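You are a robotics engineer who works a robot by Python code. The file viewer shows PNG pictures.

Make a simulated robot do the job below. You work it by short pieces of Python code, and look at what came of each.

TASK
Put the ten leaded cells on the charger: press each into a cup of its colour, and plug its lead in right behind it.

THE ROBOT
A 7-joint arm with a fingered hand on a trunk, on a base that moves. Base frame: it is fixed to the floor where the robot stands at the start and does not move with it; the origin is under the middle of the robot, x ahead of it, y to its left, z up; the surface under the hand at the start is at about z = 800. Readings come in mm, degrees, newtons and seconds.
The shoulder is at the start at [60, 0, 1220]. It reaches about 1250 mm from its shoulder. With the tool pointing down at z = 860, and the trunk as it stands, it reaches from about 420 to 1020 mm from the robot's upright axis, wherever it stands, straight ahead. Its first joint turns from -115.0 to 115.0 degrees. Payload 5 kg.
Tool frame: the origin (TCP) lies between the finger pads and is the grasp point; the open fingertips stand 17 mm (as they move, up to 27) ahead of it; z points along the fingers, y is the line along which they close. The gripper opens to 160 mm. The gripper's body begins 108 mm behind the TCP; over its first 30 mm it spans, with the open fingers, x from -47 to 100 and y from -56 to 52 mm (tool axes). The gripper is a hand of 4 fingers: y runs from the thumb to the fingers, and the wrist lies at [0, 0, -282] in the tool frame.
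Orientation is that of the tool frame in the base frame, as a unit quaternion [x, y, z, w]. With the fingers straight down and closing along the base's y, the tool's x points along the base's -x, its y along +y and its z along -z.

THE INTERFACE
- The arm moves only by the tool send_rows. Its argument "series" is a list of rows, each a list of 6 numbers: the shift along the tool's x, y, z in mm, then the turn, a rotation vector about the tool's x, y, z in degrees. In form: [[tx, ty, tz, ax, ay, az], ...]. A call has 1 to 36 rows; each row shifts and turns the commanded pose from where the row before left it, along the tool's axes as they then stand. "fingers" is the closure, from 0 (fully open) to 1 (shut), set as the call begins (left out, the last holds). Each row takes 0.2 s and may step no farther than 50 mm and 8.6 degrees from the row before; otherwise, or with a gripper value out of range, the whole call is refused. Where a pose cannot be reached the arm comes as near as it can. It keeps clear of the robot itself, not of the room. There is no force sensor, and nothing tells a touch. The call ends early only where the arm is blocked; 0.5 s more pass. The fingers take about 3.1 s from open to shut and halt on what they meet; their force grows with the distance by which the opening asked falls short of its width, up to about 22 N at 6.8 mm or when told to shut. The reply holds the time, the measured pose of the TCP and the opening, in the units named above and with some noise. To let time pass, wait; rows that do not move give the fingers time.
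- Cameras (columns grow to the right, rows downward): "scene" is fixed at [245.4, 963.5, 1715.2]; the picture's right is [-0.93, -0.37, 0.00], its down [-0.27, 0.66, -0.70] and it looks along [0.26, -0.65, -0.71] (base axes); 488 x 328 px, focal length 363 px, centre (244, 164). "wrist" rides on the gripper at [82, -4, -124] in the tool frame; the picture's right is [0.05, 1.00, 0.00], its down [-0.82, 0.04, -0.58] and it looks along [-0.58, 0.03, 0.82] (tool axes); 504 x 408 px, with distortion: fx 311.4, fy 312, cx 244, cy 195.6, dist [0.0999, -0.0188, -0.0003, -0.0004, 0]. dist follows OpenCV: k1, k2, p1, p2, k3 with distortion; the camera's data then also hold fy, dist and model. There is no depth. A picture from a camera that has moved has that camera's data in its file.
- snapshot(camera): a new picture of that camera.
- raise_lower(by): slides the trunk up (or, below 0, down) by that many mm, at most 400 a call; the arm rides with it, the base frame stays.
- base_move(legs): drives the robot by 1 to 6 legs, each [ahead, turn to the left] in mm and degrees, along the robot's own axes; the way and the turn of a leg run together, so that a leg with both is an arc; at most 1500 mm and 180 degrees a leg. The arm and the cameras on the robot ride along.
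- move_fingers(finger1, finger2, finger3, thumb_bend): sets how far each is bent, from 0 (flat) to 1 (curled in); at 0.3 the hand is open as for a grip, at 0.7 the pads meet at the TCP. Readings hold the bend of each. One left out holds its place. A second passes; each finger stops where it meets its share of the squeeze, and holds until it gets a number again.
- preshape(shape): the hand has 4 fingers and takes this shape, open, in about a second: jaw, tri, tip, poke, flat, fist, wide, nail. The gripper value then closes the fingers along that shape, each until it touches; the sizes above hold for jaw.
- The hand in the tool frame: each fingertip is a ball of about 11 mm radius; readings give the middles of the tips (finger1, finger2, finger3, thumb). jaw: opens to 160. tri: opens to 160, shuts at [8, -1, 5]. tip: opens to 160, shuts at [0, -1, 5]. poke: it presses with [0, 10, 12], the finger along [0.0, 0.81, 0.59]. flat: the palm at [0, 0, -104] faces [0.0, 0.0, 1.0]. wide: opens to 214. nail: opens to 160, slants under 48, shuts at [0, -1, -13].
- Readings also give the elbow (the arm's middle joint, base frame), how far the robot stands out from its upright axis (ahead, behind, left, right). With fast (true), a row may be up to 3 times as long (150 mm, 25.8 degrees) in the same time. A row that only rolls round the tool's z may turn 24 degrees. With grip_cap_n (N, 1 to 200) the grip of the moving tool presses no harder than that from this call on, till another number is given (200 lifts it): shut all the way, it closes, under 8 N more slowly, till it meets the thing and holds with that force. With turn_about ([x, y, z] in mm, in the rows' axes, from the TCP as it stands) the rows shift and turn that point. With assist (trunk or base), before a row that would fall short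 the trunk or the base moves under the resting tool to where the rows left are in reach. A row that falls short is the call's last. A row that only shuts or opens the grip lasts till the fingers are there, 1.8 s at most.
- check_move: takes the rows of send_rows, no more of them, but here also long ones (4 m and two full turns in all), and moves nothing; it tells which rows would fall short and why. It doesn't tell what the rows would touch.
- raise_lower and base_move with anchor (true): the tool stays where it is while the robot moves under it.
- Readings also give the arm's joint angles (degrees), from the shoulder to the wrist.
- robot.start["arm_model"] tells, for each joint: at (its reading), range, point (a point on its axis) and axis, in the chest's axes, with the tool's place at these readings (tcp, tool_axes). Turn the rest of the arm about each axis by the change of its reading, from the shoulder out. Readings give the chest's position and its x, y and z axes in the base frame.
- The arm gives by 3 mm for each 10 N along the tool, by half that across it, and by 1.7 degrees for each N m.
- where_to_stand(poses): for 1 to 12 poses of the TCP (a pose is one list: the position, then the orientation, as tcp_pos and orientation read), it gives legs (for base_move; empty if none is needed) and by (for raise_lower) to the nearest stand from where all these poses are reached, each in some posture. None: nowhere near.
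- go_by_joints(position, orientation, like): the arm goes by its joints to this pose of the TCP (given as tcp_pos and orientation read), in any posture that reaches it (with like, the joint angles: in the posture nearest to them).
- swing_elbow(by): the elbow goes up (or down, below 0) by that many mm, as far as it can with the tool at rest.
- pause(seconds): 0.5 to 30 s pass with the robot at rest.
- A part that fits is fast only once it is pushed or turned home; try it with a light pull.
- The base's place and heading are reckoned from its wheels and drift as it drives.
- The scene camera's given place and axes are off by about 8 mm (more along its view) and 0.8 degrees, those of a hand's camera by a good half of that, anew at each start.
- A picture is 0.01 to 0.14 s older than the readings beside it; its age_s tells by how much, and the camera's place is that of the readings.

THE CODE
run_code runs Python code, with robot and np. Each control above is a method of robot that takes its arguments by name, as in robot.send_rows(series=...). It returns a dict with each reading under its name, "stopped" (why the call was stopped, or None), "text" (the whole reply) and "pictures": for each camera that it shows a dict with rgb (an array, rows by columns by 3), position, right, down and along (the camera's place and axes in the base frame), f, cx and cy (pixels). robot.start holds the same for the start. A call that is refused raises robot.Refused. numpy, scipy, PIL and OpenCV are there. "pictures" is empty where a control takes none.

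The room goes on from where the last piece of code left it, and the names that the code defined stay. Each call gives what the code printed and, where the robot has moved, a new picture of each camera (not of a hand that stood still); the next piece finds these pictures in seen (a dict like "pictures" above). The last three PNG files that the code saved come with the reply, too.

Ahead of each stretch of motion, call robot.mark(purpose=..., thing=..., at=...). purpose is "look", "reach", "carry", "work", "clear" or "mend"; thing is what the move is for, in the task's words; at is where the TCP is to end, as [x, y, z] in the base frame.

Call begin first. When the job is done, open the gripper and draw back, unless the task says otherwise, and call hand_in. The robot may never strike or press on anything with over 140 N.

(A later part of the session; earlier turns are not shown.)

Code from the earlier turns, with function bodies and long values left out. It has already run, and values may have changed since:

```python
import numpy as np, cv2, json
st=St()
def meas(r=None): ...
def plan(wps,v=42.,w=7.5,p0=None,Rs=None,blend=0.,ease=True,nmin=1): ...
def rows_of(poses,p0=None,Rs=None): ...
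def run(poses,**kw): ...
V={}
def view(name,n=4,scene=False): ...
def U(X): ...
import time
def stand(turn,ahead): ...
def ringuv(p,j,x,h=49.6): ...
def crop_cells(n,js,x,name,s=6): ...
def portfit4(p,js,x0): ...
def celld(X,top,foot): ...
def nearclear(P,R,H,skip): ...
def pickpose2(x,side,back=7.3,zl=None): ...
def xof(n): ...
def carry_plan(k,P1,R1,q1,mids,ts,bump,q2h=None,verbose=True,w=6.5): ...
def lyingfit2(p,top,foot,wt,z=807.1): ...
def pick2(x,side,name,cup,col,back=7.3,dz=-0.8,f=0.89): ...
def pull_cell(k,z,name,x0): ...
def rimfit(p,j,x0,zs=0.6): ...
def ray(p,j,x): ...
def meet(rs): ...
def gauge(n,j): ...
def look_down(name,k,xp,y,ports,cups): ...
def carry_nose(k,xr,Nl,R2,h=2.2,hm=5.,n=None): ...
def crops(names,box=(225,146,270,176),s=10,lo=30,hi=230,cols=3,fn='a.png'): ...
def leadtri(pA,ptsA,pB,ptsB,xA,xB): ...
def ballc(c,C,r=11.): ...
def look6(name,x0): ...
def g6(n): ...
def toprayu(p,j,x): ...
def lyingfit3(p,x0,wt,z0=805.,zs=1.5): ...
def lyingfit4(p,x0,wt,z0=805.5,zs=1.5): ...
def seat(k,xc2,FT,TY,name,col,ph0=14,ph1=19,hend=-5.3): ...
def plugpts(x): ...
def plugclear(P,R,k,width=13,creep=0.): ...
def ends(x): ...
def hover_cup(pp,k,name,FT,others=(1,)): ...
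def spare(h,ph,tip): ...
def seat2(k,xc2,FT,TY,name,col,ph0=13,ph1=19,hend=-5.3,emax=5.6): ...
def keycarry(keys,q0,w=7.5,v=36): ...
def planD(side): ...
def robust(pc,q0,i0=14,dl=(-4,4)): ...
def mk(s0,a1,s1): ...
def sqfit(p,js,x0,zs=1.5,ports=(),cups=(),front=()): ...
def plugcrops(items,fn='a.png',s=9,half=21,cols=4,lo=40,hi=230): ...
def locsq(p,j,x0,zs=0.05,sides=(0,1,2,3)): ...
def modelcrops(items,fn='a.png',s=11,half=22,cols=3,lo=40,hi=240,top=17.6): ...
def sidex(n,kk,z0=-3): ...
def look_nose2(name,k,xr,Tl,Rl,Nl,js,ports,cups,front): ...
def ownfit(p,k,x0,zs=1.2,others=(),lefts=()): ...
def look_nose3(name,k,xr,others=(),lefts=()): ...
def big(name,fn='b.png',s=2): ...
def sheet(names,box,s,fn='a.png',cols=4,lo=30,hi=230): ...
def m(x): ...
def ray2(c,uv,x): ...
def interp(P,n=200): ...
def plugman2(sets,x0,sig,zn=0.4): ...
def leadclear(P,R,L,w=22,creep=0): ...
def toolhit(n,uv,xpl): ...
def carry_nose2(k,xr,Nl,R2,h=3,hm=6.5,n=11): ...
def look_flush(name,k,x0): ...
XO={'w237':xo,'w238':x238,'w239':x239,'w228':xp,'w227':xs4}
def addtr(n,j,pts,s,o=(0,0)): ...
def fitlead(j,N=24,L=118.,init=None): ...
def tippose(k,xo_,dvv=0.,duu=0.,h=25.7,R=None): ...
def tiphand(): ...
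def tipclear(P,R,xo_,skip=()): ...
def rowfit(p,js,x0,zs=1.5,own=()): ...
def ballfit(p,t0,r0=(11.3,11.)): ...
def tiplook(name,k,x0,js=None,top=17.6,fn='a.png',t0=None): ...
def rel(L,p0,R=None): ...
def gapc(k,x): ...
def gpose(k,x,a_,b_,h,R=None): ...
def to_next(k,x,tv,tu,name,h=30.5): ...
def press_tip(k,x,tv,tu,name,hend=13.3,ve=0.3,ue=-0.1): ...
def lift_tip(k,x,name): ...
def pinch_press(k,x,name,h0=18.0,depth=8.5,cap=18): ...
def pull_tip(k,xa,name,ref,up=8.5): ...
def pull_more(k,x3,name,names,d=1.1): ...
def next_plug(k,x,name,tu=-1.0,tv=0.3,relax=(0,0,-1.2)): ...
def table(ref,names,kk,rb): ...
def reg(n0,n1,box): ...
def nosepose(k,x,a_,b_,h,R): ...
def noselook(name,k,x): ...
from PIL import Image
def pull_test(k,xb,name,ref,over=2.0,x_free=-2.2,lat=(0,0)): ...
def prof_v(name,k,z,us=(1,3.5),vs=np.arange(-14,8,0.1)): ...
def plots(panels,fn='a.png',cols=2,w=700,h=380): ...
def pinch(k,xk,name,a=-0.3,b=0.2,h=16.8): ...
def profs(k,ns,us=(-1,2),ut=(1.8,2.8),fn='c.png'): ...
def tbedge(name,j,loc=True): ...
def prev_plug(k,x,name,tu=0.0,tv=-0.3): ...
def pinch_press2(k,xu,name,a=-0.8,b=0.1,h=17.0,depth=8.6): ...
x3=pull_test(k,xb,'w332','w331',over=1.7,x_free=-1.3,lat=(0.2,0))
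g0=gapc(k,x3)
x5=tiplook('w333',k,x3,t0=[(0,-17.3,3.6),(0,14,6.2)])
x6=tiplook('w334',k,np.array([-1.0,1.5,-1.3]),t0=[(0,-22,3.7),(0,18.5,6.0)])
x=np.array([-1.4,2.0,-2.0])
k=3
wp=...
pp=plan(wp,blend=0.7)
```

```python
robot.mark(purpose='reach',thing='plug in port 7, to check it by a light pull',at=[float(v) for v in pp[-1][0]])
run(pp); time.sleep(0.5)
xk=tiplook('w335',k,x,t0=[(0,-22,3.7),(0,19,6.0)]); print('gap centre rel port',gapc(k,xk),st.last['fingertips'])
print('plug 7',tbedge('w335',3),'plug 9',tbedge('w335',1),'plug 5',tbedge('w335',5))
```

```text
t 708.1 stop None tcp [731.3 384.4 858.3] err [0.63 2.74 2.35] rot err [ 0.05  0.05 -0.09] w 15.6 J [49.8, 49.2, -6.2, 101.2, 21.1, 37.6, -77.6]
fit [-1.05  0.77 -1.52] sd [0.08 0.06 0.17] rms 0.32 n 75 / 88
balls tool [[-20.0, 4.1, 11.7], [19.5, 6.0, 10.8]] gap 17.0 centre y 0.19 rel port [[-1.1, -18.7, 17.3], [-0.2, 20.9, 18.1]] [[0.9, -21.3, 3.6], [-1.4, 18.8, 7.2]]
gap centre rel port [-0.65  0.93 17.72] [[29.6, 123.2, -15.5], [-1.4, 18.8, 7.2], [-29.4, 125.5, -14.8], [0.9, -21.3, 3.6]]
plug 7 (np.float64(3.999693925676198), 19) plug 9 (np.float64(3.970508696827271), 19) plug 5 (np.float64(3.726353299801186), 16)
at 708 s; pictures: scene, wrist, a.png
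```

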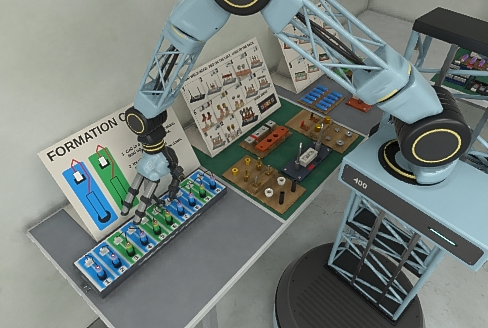

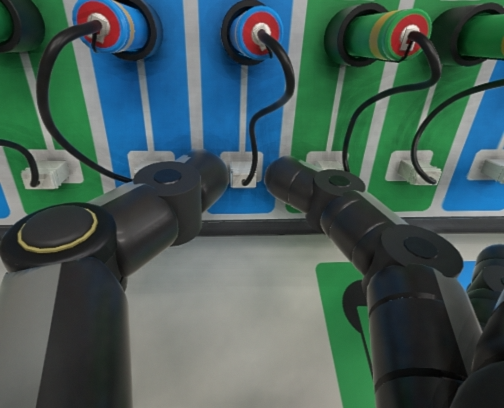

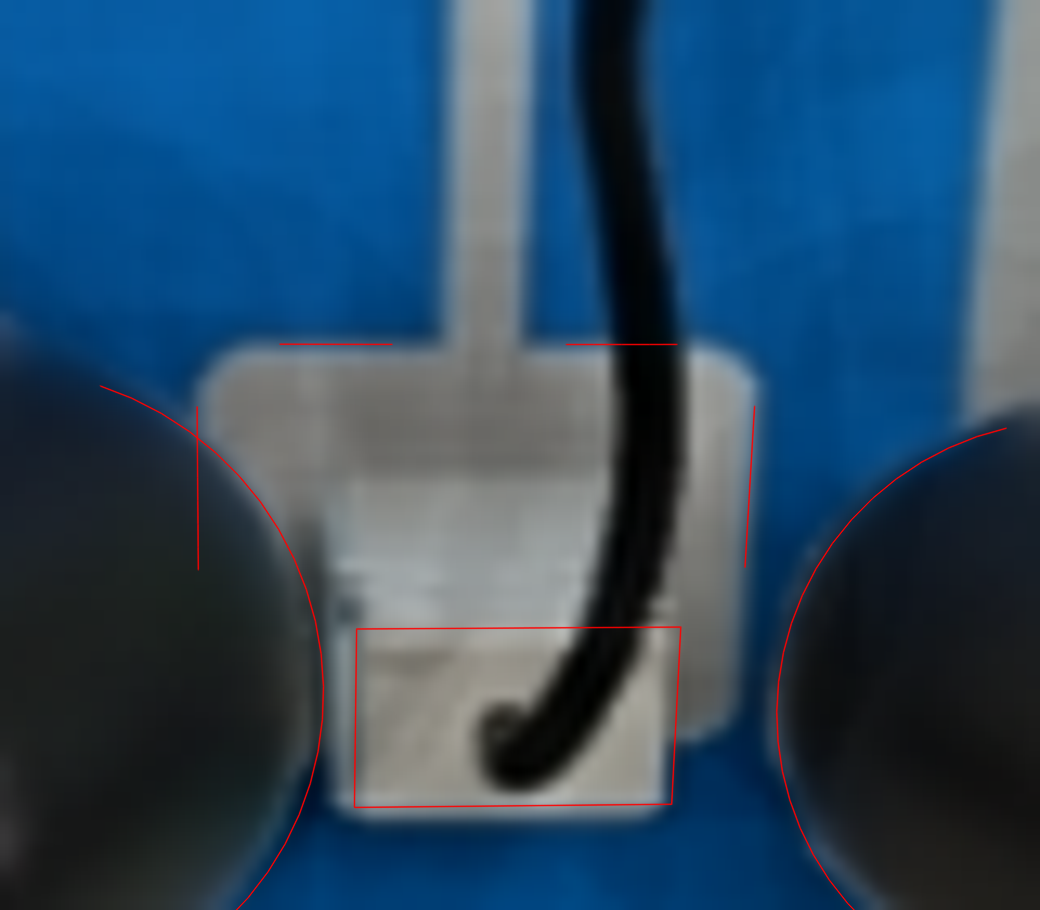

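```python
def pinch_press3(k,xu,name,a=-0.7,b=0.1,h=16.9,depth=8.6):
    robot.mark(purpose='work',thing='press the plug in port %d home'%(10-k),at=[float(v) for v in gpose(k,xu,a,b,h-depth)[0]])
    xa=pinch(k,xu,name+'a',a=a,b=b,h=h); g=gapc(k,xa); P0=st.p.copy()
    assert 3<st.last['width']<11.5 and abs(g[0]-a)<1.6 and abs(g[1]-0.4)<1.6
    # keep the hand where it pinched: undo half of the drift that pressing brings
    dv_=np.clip((-1.4-xa[0])*.8,-.7,.7); du_=np.clip((1.9-xa[1])*.5+(0.3-g[1])*.4,-.7,.7)
    d=depth+np.clip(xa[2]+1.9,-1,1.5)*0.7
    run(rel([(dv_*.6,du_*.6,-d/3),(dv_,du_,-d*2/3),(dv_,du_,-d)],P0)); time.sleep(0.2)
    xb=tiplook(name+'b',k,xa+[0,0,-6],t0=[(0,-16.6,3.0),(0,13.5,6.0)]); print('pressed',gapc(k,xb),U(meas()[0])-U(st.p),'force %.0f'%((-1.8-xb[2])/.3))
    sheet([name+'a',name+'b'],(217,145,277,200),9,fn='b.png',cols=2,lo=20,hi=200)
    return xa,xb
xa,xb=pinch_press3(k,np.array([-1.2,1.3,-1.7]),'w336')
profs(k,['w335','w336a','w336b'],us=(-3,0),ut=(-2.8,-2.3))
```

```text
t 709.9 stop None tcp [729.6 384.9 856.2] err [-0.78  3.46  1.25] rot err [ 0.05  0.05 -0.09] w 7.6 J [49.9, 49.3, -6.1, 101.2, 21.1, 37.5, -77.7]
fit [-1.02  1.18 -0.98] sd [0.07 0.06 0.15] rms 0.3 n 67 / 88
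balls tool [[-16.7, 3.1, 12.9], [12.2, 6.0, 10.1]] gap 6.0 centre y -0.86 rel port [[-1.1, -16.2, 16.9], [-0.7, 12.9, 16.0]] [[0.0, -16.7, 2.9], [0.6, 13.6, 5.9]]
pinched [-0.88  0.22 16.18] 7.6 reading err [-1.82  3.05  1.25]
t 710.6 stop None tcp [730.2 384.8 852.9] err [-0.01  2.89  7.19] rot err [-0.08 -0.04 -0.11] w 8.4 J [50.0, 49.6, -6.0, 101.2, 21.1, 37.2, -77.7]
fit [-1.27  1.37 -8.25] sd [0.07 0.06 0.15] rms 0.26 n 69 / 88
balls tool [[-16.1, 2.5, 12.9], [13.2, 6.3, 10.3]] gap 6.1 centre y -0.14 rel port [[-1.0, -15.4, 15.6], [-0.8, 14.1, 13.8]] [[-0.1, -14.8, 3.4], [0.6, 13.6, 5.9]]
pressed [-0.94  0.43 14.21] [-0.91  2.75  7.19] force 21
at 711 s; pictures: scene, wrist, a.png, b.png, c.png
```

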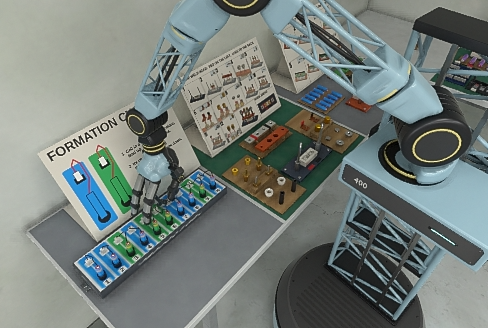

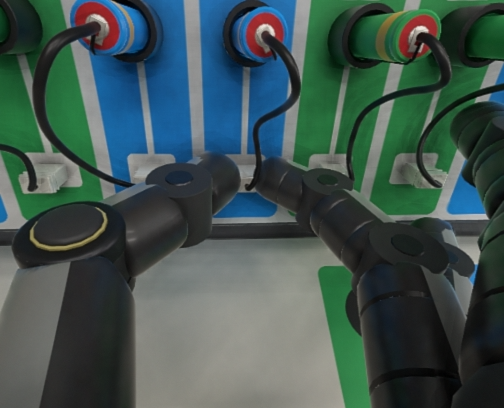

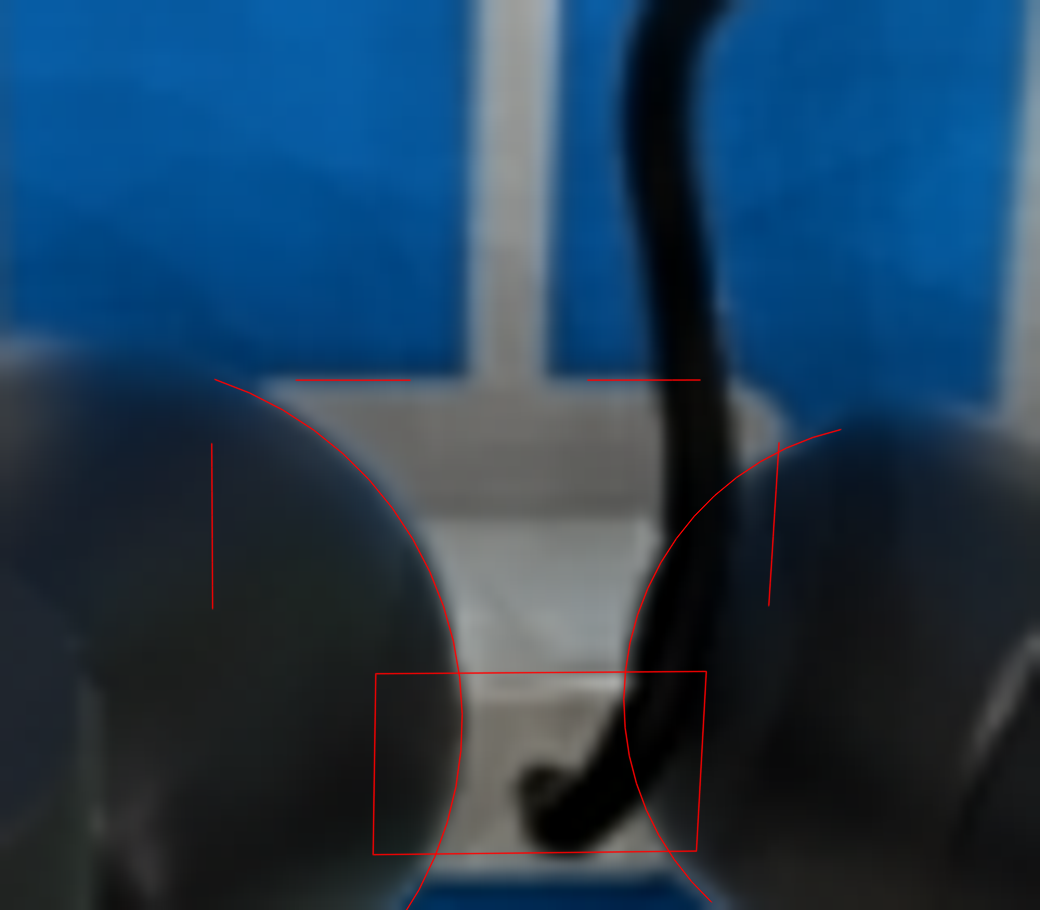

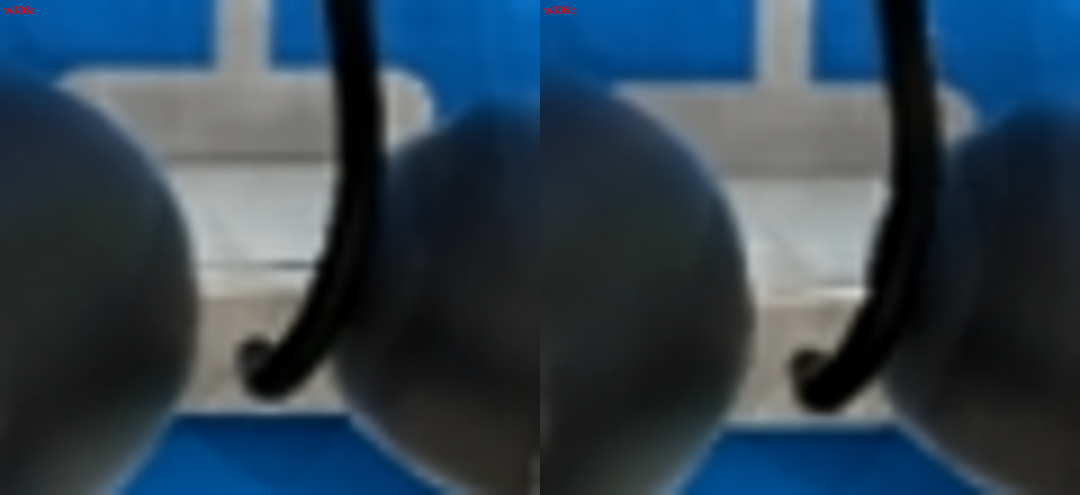

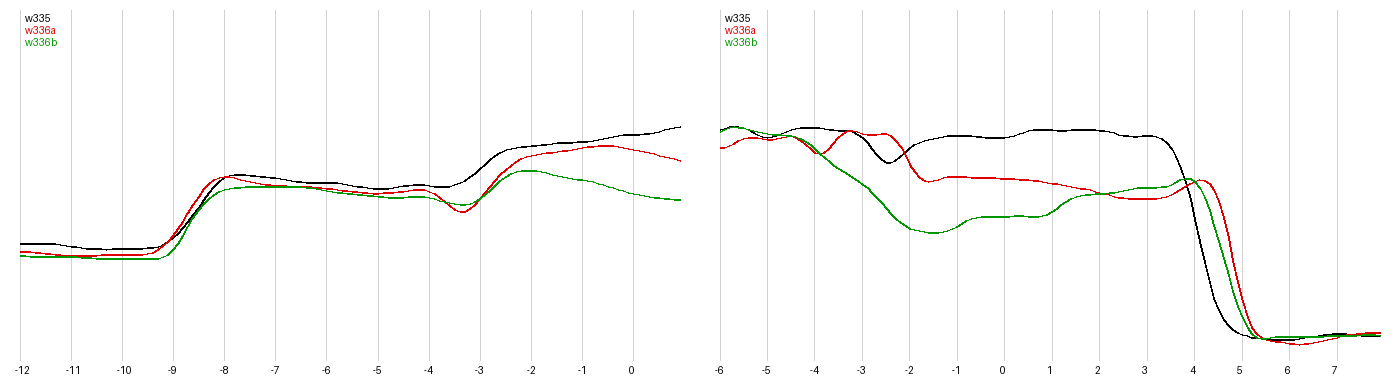

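```python
x3=pull_test(k,xb,'w337','w336',over=2.1,x_free=-1.5,lat=(-0.8,0.0))
profs(k,['w335','w336b','w337'],us=(-3,0),ut=(-2.8,-2.3))
```

```text
t 711.5 stop None tcp [729.9 383.6 854.9] err [ 0.45  1.44 -1.12] rot err [ 0.05  0.05 -0.09] w 7.9 J [49.9, 49.2, -6.0, 101.4, 21.0, 37.4, -77.5]
fit [-1.55  1.27  0.52] sd [0.07 0.06 0.15] rms 0.28 n 67 / 88
balls tool [[-16.7, 2.9, 13.0], [12.5, 6.0, 10.2]] gap 6.0 centre y -0.71 rel port [[-1.6, -15.8, 16.7], [-1.2, 13.5, 15.6]] [[-0.3, -15.9, 3.0], [0.6, 13.6, 5.9]]
pressed h 14.21 at 22 N; no-load h 15.67; a free plug would give 17.77; now 15.75 [-1.46  0.53 15.75] reading err [-0.02  1.51 -1.12]
at 711 s; pictures: scene, wrist, a.png, b.png, c.png
```

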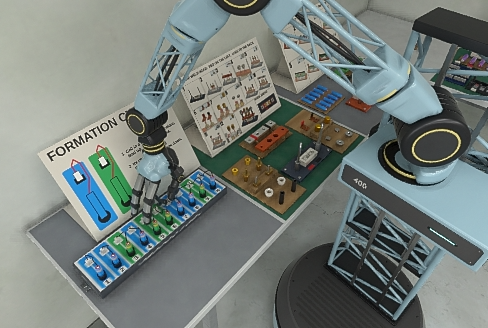

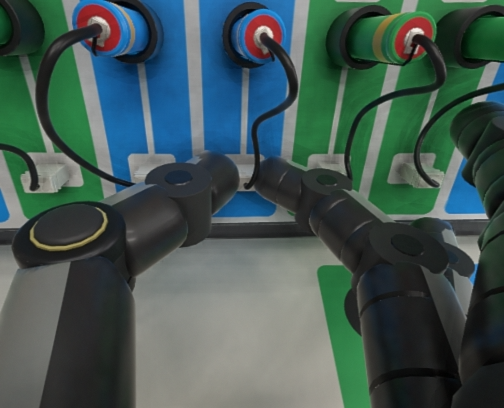

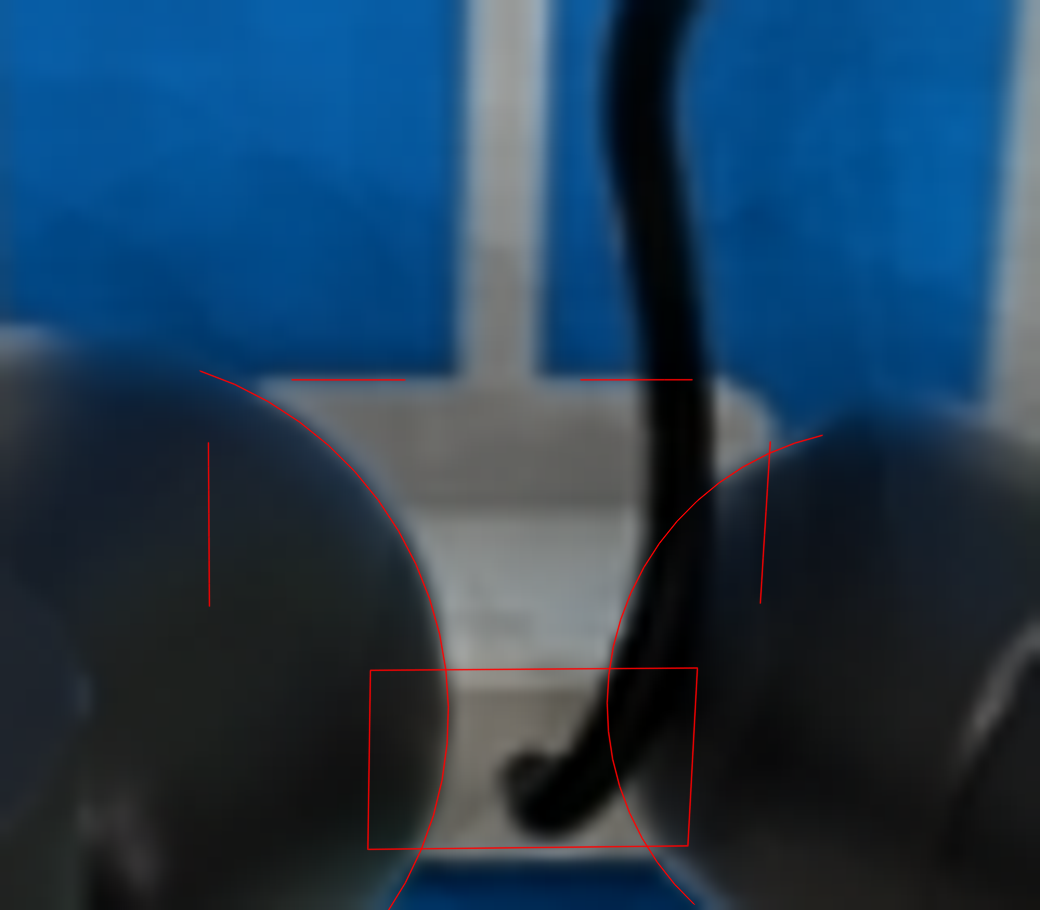

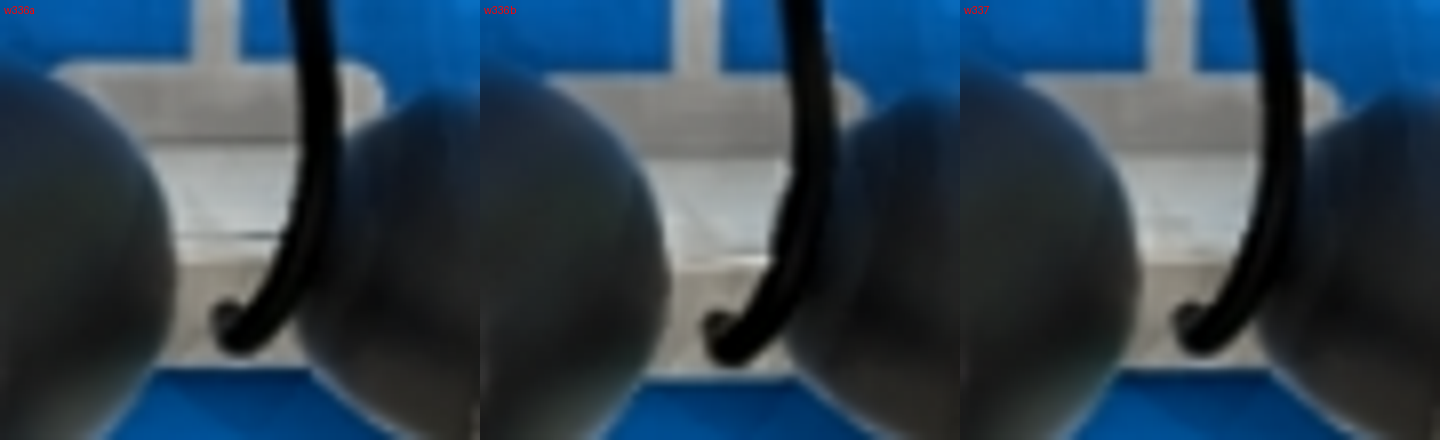

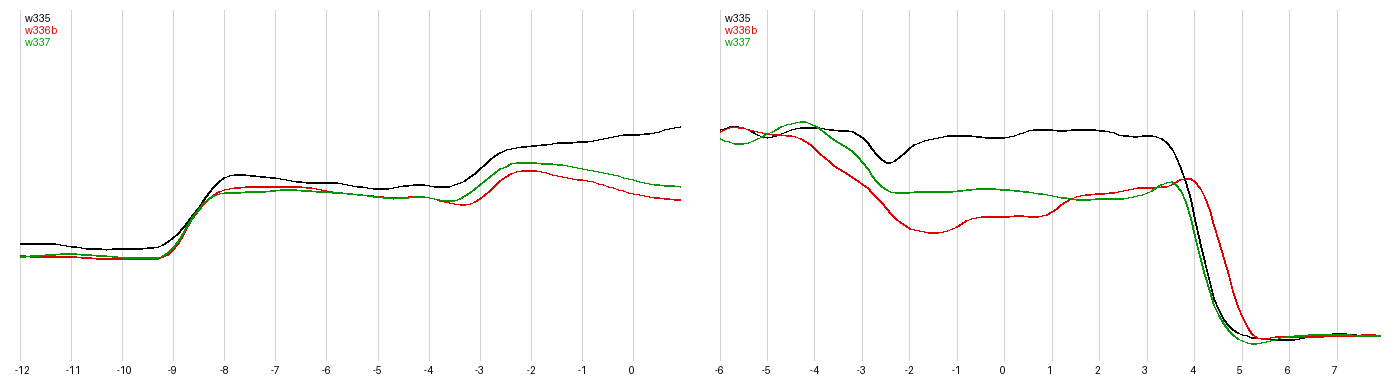

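```python
robot.mark(purpose='clear',thing='plug in port 7',at=[float(v) for v in st.p])
run(rel([(0,0,0)]*4,st.p.copy()),fingers=0.895); time.sleep(0.3)
x6=tiplook('w338',k,np.array([-1.4,1.4,-1.4]),t0=[(0,-22,3.7),(0,18.5,6.0)]); print(gapc(k,x6),st.last['width'],'pull was %.1f N'%((x3[2]-x6[2])/.3),'plug 7',tbedge('w338',3),'plug 5',tbedge('w338',5))
x=np.array([-1.6,1.8,-1.9])
wp=[gpose(3,x,8,0.5,25.5)+(7,),gpose(3,x,19,8,39)+(13,),gpose(3,x,20,50,54)+(30,),gpose(9,x,20,-50,54)+(40,),gpose(9,x,19,-8,38)+(26,),gpose(9,x,9,-0.3,23.5)+(9,),gpose(9,x,-0.3,-0.3,18.2)+(5,)]
pp=plan(wp,blend=0.7)
for P,R in pp: print(U(P).round(0),tipclear(P,R,x,skip=(3,) if U(P)[1]<170 else ((9,) if U(P)[1]>400 else ())))
print(robot.check_move(series=rows_of(pp))['text'])
```

```text
t 713.6 stop None tcp [730.3 384.1 857.4] err [0.85 1.94 1.38] rot err [ 0.05  0.05 -0.09] w 15.1 J [49.9, 49.1, -6.1, 101.4, 20.9, 37.5, -77.5]
fit [-1.4   1.5  -1.53] sd [0.07 0.06 0.16] rms 0.27 n 74 / 88
balls tool [[-22.0, 3.7, 13.1], [19.0, 5.9, 10.7]] gap 17.2 centre y -0.29 rel port [[-2.0, -21.4, 17.6], [-1.2, 19.7, 18.2]] [[0.3, -21.3, 3.3], [0.2, 19.2, 6.9]]
[-1.6  0.3 17.8] 15.1 pull was 6.8 N plug 7 (np.float64(4.1438257619336945), 19) plug 5 (np.float64(3.8075741504971723), 15)
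[ 62. 140. 858.] {'sign': 50.6, 'cells': 23.0, 'plugs': 4.4, 'lead6': 11.1, 'lead4': 9.3}
[ 68. 141. 862.] {'sign': 48.0, 'cells': 28.3, 'plugs': 7.5}
[ 74. 143. 869.] {'sign': 45.7, 'cells': 35.2, 'plugs': 11.9}
[ 80. 154. 878.] {'sign': 45.4, 'cells': 42.7, 'plugs': 13.2}
[ 81. 177. 887.] {'sign': 48.1, 'cells': 50.2, 'plugs': 19.2}
[ 82. 210. 891.] {'sign': 50.1, 'cells': 50.8, 'plugs': 23.0}
[ 82. 248. 892.] {'sign': 51.3, 'cells': 50.9, 'plugs': 23.2}
[ 82. 286. 892.] {'sign': 62.2, 'cells': 50.9, 'plugs': 23.2}
[ 82. 324. 892.] {'sign': 70.5, 'cells': 55.6, 'plugs': 23.7}
[ 82. 359. 890.] {'sign': 69.8, 'cells': 64.7, 'plugs': 22.3}
[ 81. 387. 884.] {'sign': 68.1, 'cells': 63.3, 'plugs': 16.1}
[ 80. 404. 876.] {'sign': 70.5, 'cells': 62.6, 'plugs': 12.8}
[ 76. 412. 869.] {'sign': 73.0, 'cells': 58.9, 'plugs': 12.5}
[ 72. 414. 863.] {'sign': 74.1, 'cells': 54.2, 'plugs': 10.3}
[ 67. 416. 859.] {'sign': 76.2, 'cells': 49.9, 'plugs': 8.2, 'lead2': 10.8}
[ 63. 416. 857.] {'sign': 78.6, 'cells': 45.8, 'plugs': 6.7, 'lead2': 6.7}
[ 61. 416. 856.] {'sign': 79.6, 'cells': 44.1, 'plugs': 6.1, 'lead2': 5.2}
every row is in reach
fingertips at the last pose, as now bent (base frame): [[830.0, 770.0, 883.0], [821.0, 665.0, 852.0], [887.0, 752.0, 876.0], [808.0, 627.0, 852.0]]
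at 714 s; pictures: scene, wrist, a.png
```

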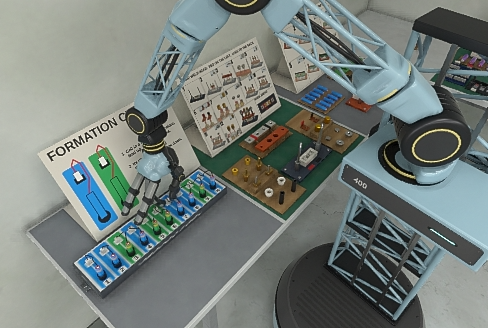

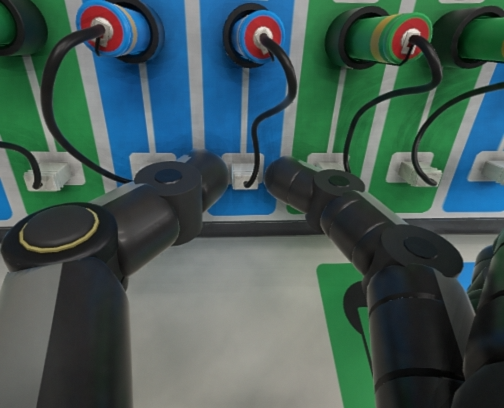

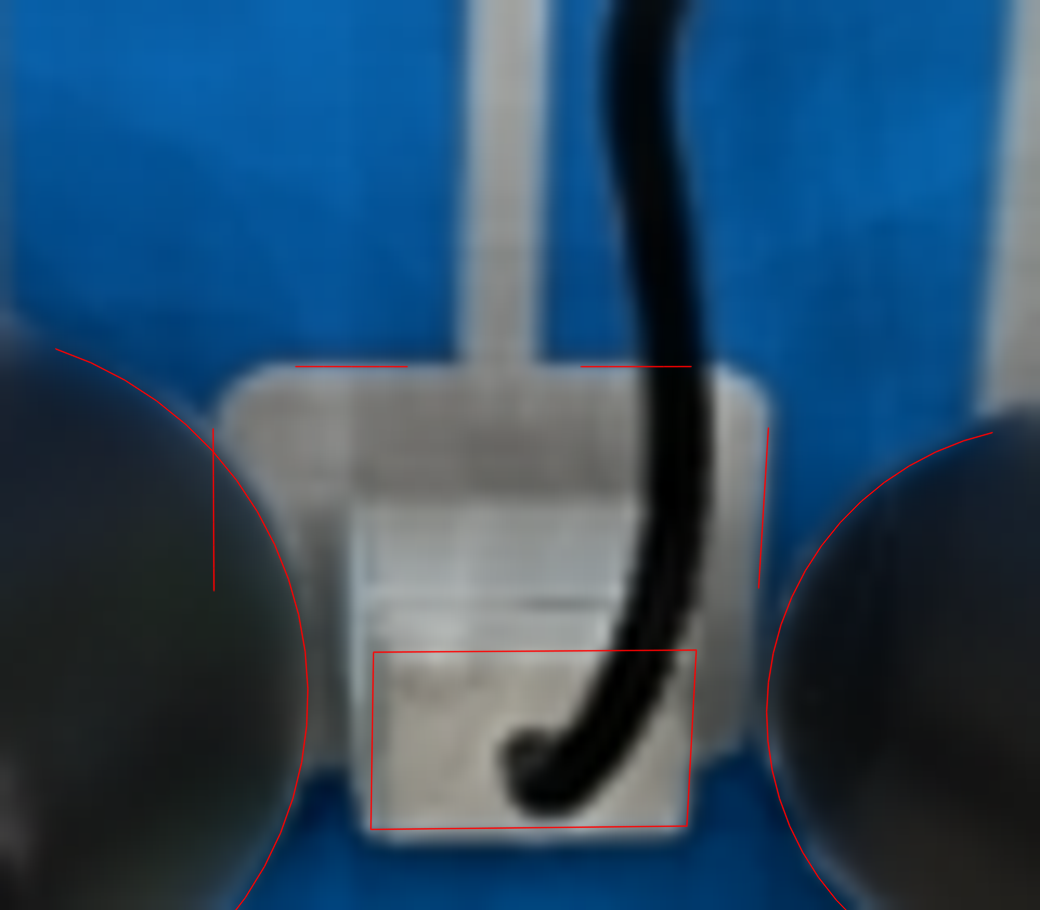

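```python
k=9
wp=[gpose(3,x,8,0.5,25.5)+(7,),gpose(3,x,19,8,39)+(13,),gpose(3,x,20,50,54)+(30,),gpose(9,x,21,-45,56)+(40,),gpose(9,x,21,-2,50)+(26,)]
pp=plan(wp,blend=0.7)
assert 'every row is in reach' in robot.check_move(series=rows_of(pp))['text']
robot.mark(purpose='reach',thing='plug in port 1, to check it by a light pull',at=[float(v) for v in gpose(9,x,-0.3,-0.3,18.2)[0]])
run(pp); time.sleep(0.5)
p=view('w339',n=10)
Image.fromarray(np.clip(p['rgb'],0,255).astype(np.uint8)).resize((1512,1224),Image.LANCZOS).save('b.png')
xo9,cu=rowfit(p,[7,8,9],x,zs=3,own=(7,8,9)); XO['w339']=xo9
modelcrops([('w339',j,xo9,True) for j in (7,8,9)],s=12,half=22)
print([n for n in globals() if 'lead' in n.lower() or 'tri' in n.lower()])
```

```text
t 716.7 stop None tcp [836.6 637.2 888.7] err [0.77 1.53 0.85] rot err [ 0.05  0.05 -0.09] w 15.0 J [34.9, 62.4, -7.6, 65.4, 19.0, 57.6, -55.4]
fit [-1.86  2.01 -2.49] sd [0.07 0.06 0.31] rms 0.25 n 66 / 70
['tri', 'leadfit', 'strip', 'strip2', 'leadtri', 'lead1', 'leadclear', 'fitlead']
at 717 s; pictures: scene, wrist, b.png, a.png
```

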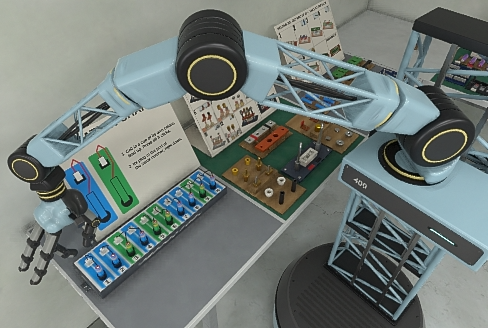

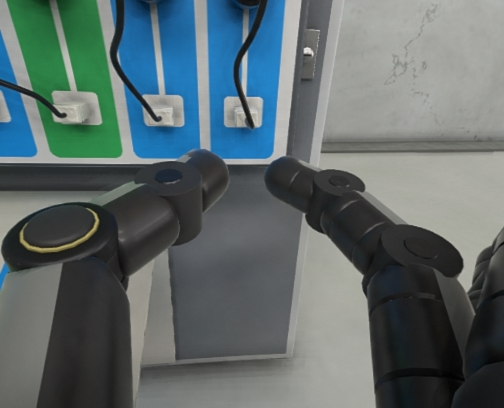

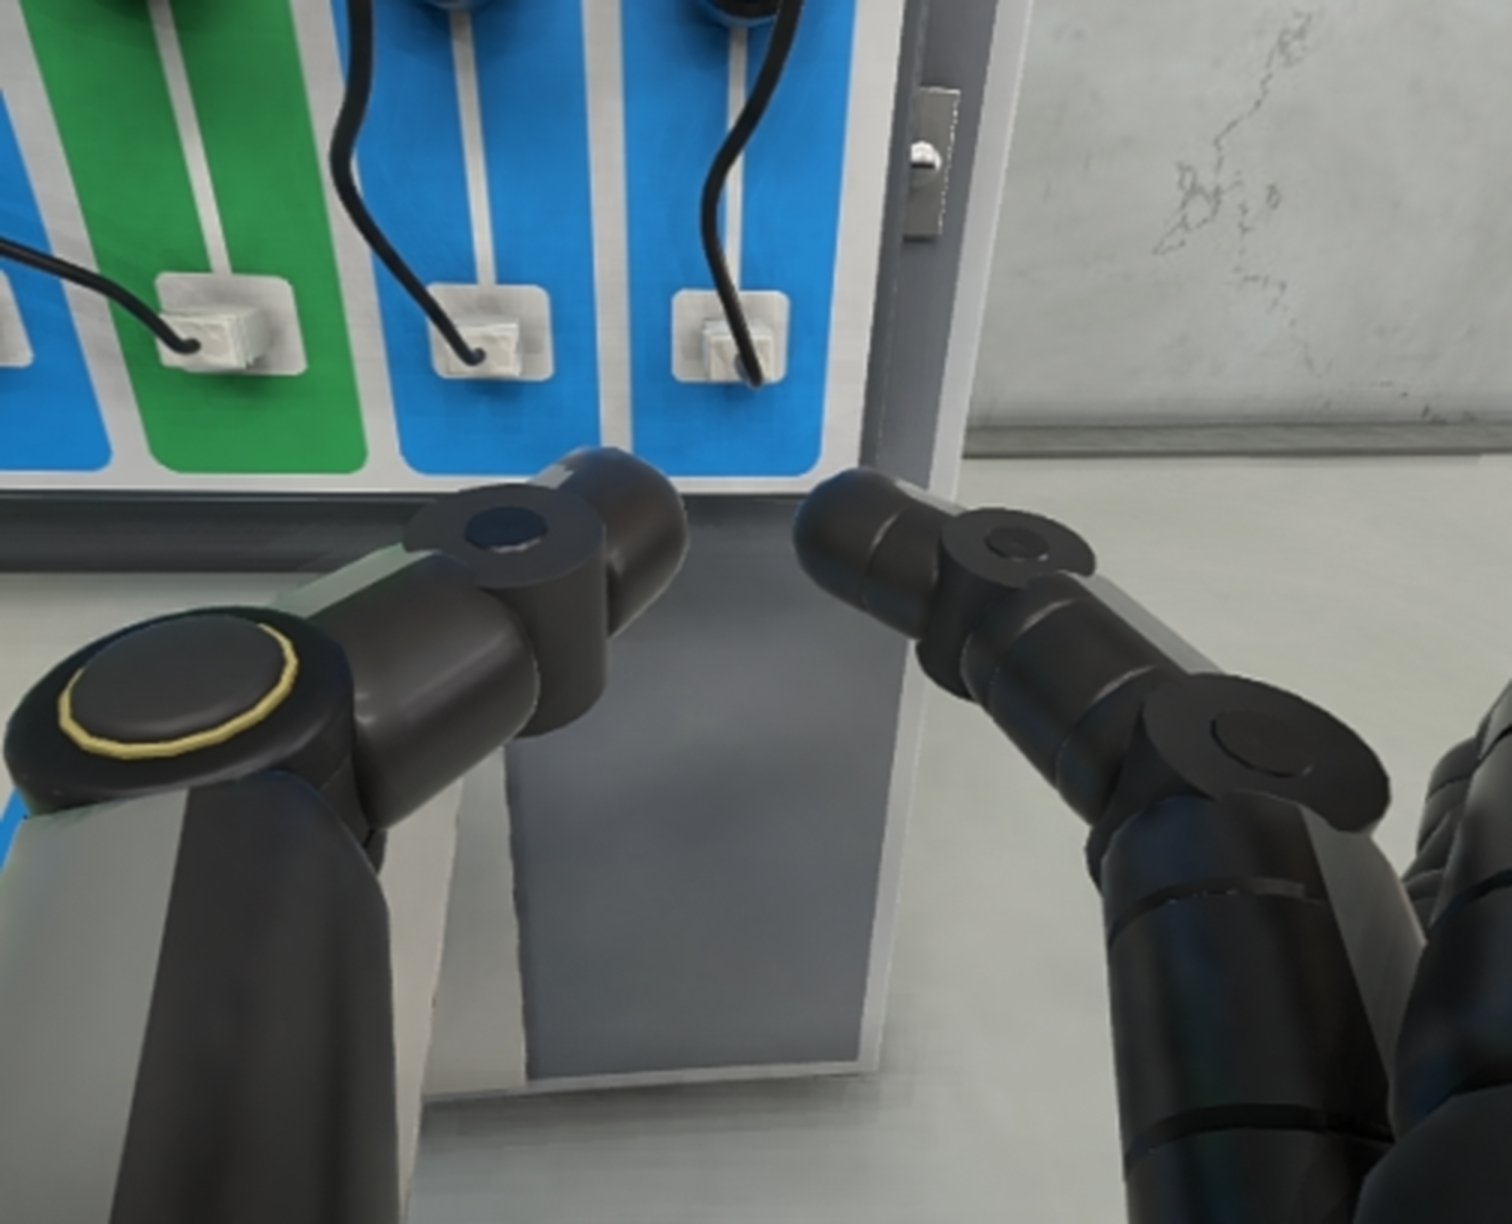

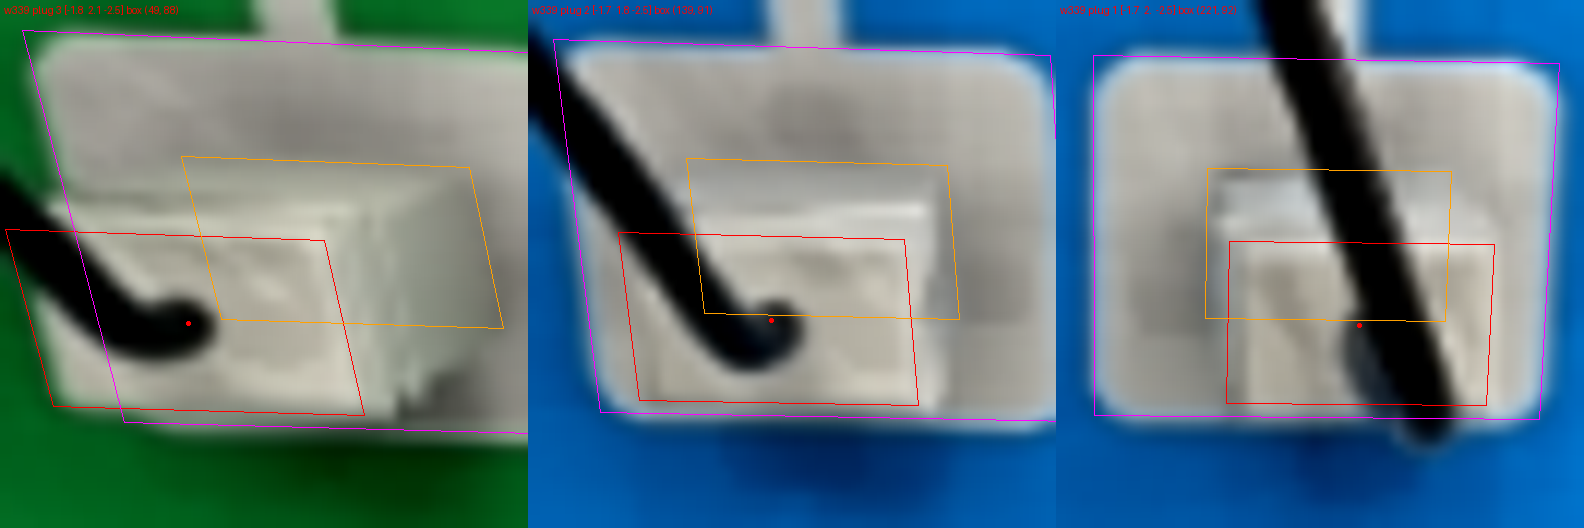

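```python
x=np.array([-1.6,1.9,-2.1])
wp=[gpose(k,x,14,0,32)+(12,),gpose(k,x,7,0,22.5)+(8,),gpose(k,x,-0.3,0,18.2)+(5,)]
pp=plan(wp,blend=0.7)
run(pp); time.sleep(0.5)
xk=tiplook('w340',k,x,js=[7,8,9],t0=[(0,-22,3.7),(0,19,6.0)]); print('gap centre rel port',gapc(k,xk),st.last['fingertips'])
print('plug 1',tbedge('w340',9),'plug 3',tbedge('w340',7)); print(U(meas()[0])-U(st.p))
```

```text
t 718.5 stop None tcp [816.8 646.7 857.8] err [0.57 2.43 1.95] rot err [ 0.08  0.17 -0.2 ] w 15.0 J [33.3, 63.4, -8.0, 68.1, 20.6, 53.9, -55.9]
fit [-1.76  0.56 -2.58] sd [0.1  0.07 0.25] rms 0.29 n 58 / 70
balls tool [[-21.3, 3.9, 12.8], [19.7, 7.1, 10.6]] gap 17.6 centre y 0.21 rel port [[-0.6, -19.6, 18.3], [0.1, 21.5, 18.0]] [[0.3, -21.3, 3.3], [0.2, 19.2, 6.9]]
gap centre rel port [-0.14  1.34 18.68] [[29.9, 121.5, -11.6], [0.2, 19.2, 6.9], [-29.8, 125.1, -14.8], [0.3, -21.3, 3.3]]
plug 1 (np.float64(4.05313038663291), 14) plug 3 (np.float64(3.462328967488229), 19)
[-0.21  2.48  1.95]
at 718 s; pictures: scene, wrist, a.png
```

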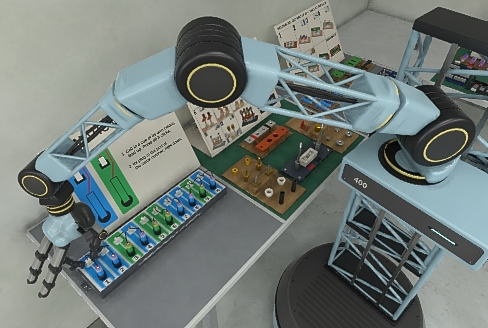

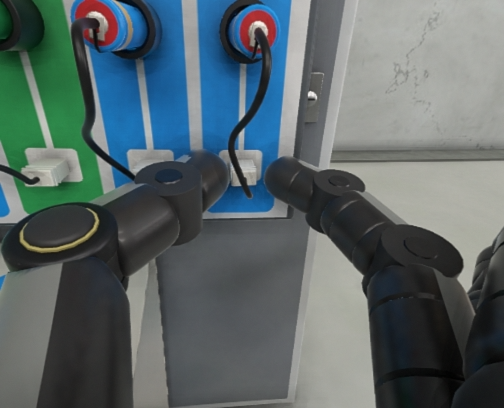

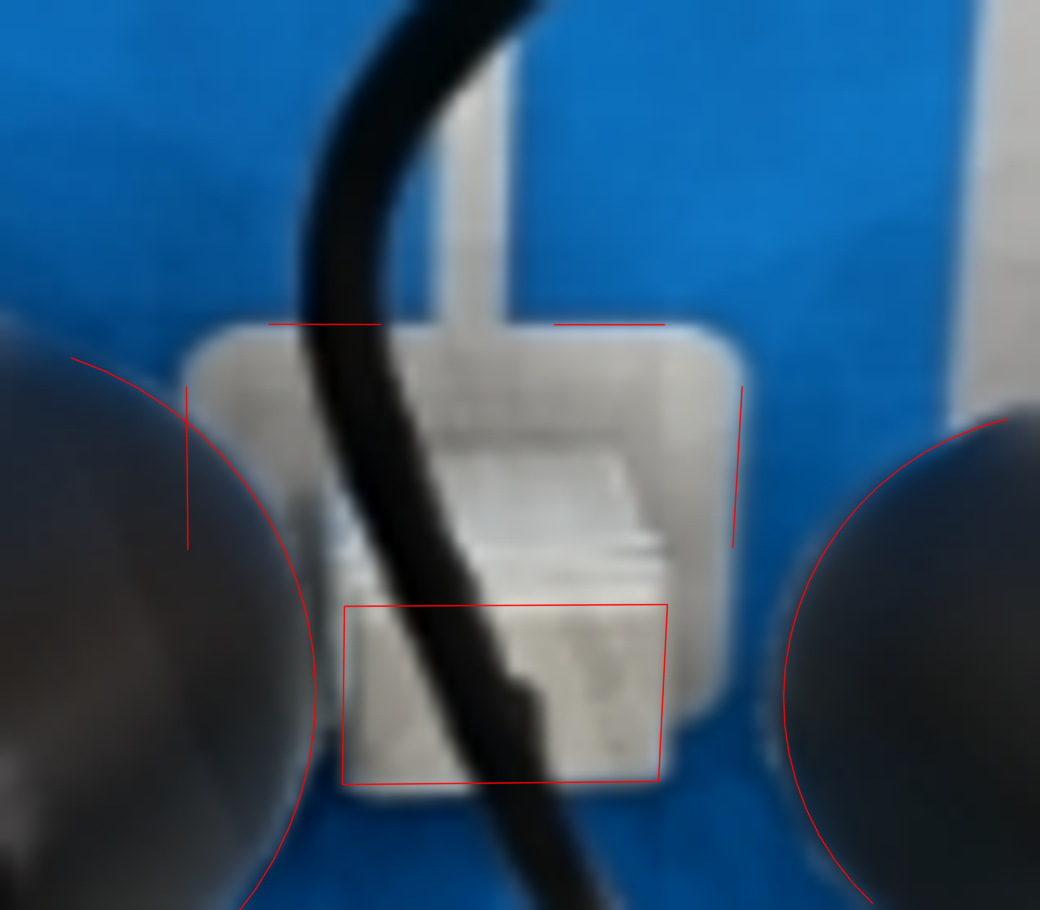

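```python
_tl=tiplook
def tiplook(name,k,x0,js=None,**kw): return _tl(name,k,x0,js=js or ([7,8,9] if k==9 else None),**kw)
xa,xb=pinch_press3(k,np.array([-1.5,1.0,-2.3]),'w341',a=-0.7,b=0.5,h=17.0)
profs(k,['w340','w341a','w341b'],us=(1,3),ut=(2.2,2.9))
```

```text
t 719.7 stop None tcp [816.1 647.4 856.9] err [0.28 3.41 2.45] rot err [ 0.08  0.17 -0.2 ] w 6.8 J [33.3, 63.4, -8.0, 68.3, 20.6, 53.7, -56.0]
fit [-1.12  0.75 -2.71] sd [0.14 0.12 0.37] rms 0.29 n 51 / 70
balls tool [[-17.7, 2.9, 13.5], [12.7, 7.0, 9.8]] gap 7.1 centre y -0.64 rel port [[-1.2, -16.6, 18.3], [-1.0, 13.9, 16.3]] [[-0.6, -16.4, 3.5], [-0.5, 12.6, 5.9]]
pinched [-1.08  0.75 17.41] 6.8 reading err [-0.8   3.33  2.45]
t 720.7 stop None tcp [814.2 647.5 854.9] err [-1.54  3.07  8.48] rot err [-0.05  0.07 -0.22] w 8.1 J [33.4, 63.7, -7.9, 68.2, 20.6, 53.5, -56.1]
fit [-1.28  1.2  -8.95] sd [0.14 0.13 0.37] rms 0.3 n 49 / 70
balls tool [[-16.5, 2.8, 13.1], [13.2, 6.5, 10.1]] gap 6.5 centre y -0.14 rel port [[-1.3, -15.5, 16.7], [-1.0, 14.4, 15.0]] [[-0.1, -14.6, 3.1], [-0.5, 12.6, 5.9]]
pressed [-1.15  0.7  15.62] [-2.41  2.44  8.48] force 24
at 721 s; pictures: scene, wrist, a.png, b.png, c.png
```

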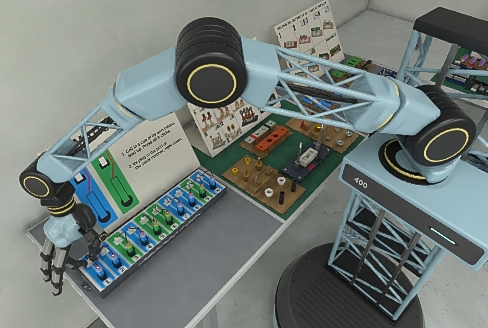

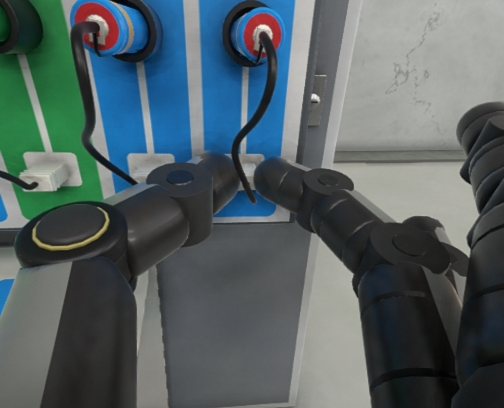

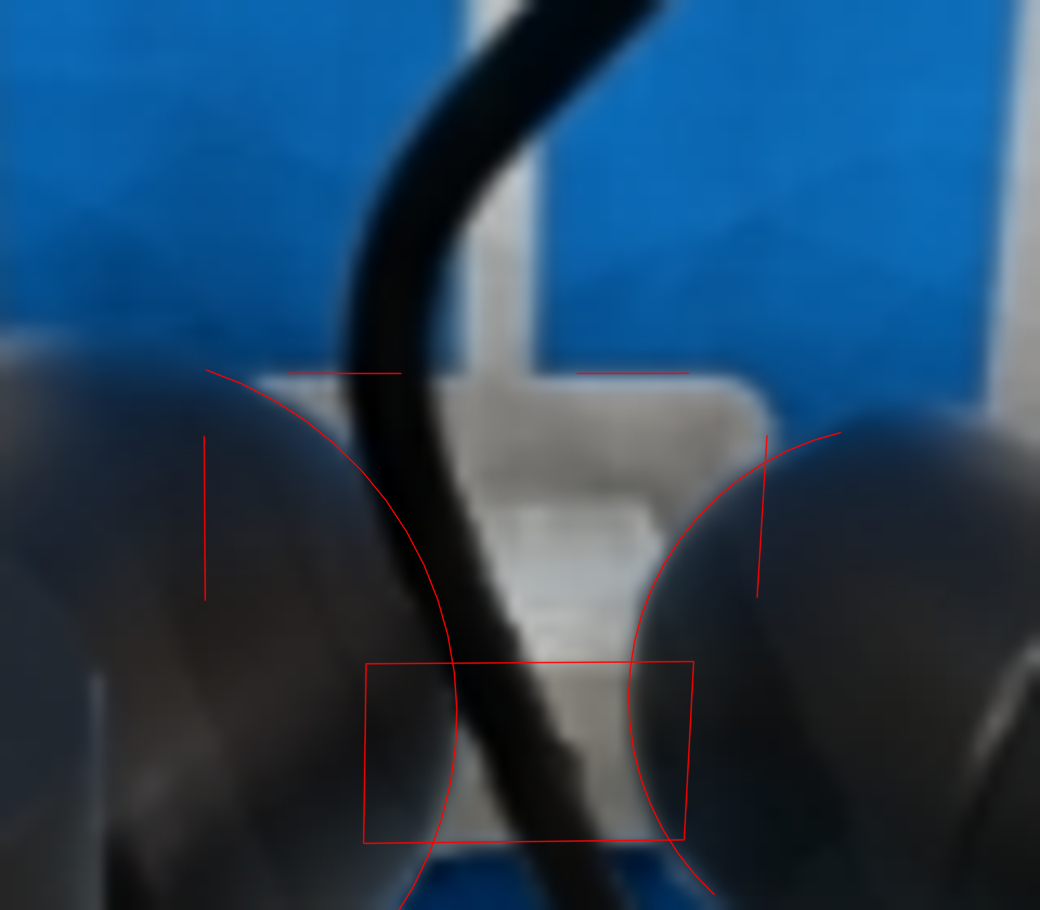

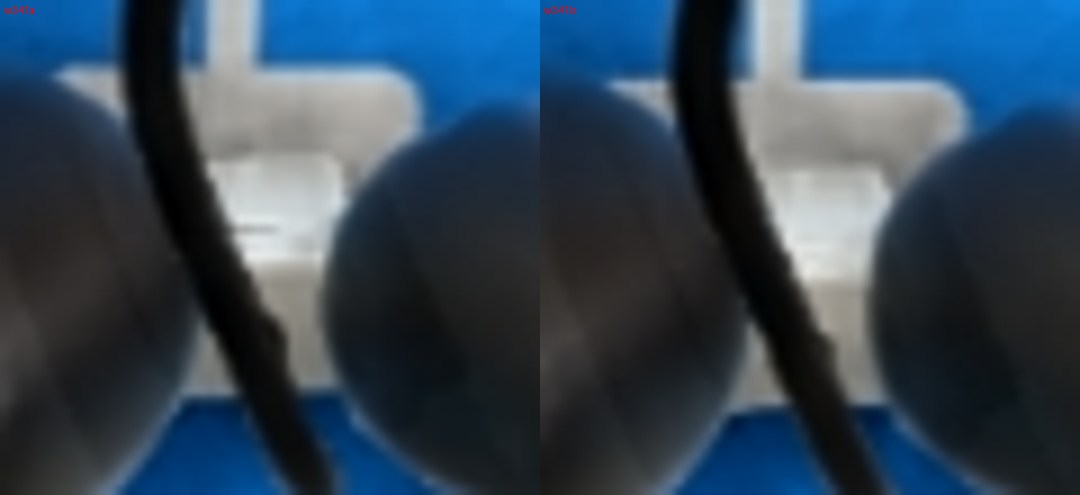

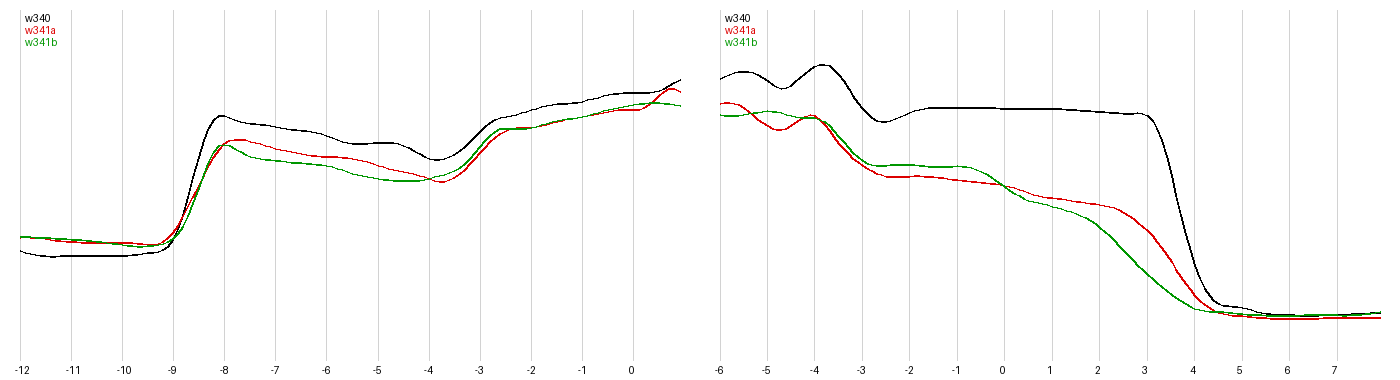

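```python
x3=pull_test(k,xb,'w342','w341',over=1.9,x_free=-2.1,lat=(0.0,-0.2))
profs(k,['w340','w341b','w342'],us=(1,3),ut=(-2.6,-2.0))
```

```text
t 721.6 stop None tcp [814.8 647.4 856.6] err [-0.87  3.16 -0.06] rot err [ 0.08  0.17 -0.2 ] w 7.7 J [33.4, 63.4, -7.9, 68.4, 20.5, 53.6, -55.9]
fit [-1.19  0.97 -0.59] sd [0.14 0.12 0.37] rms 0.31 n 51 / 70
balls tool [[-16.9, 2.9, 13.3], [13.0, 6.7, 9.9]] gap 6.7 centre y -0.3 rel port [[-1.4, -15.9, 18.4], [-1.1, 14.2, 16.7]] [[-0.4, -16.3, 3.3], [-0.5, 12.6, 5.9]]
pressed h 15.62 at 23 N; no-load h 17.10; a free plug would give 19.00; now 17.49 [-1.23  0.72 17.49] reading err [-1.81  2.73 -0.06]
at 722 s; pictures: scene, wrist, a.png, b.png, c.png
```

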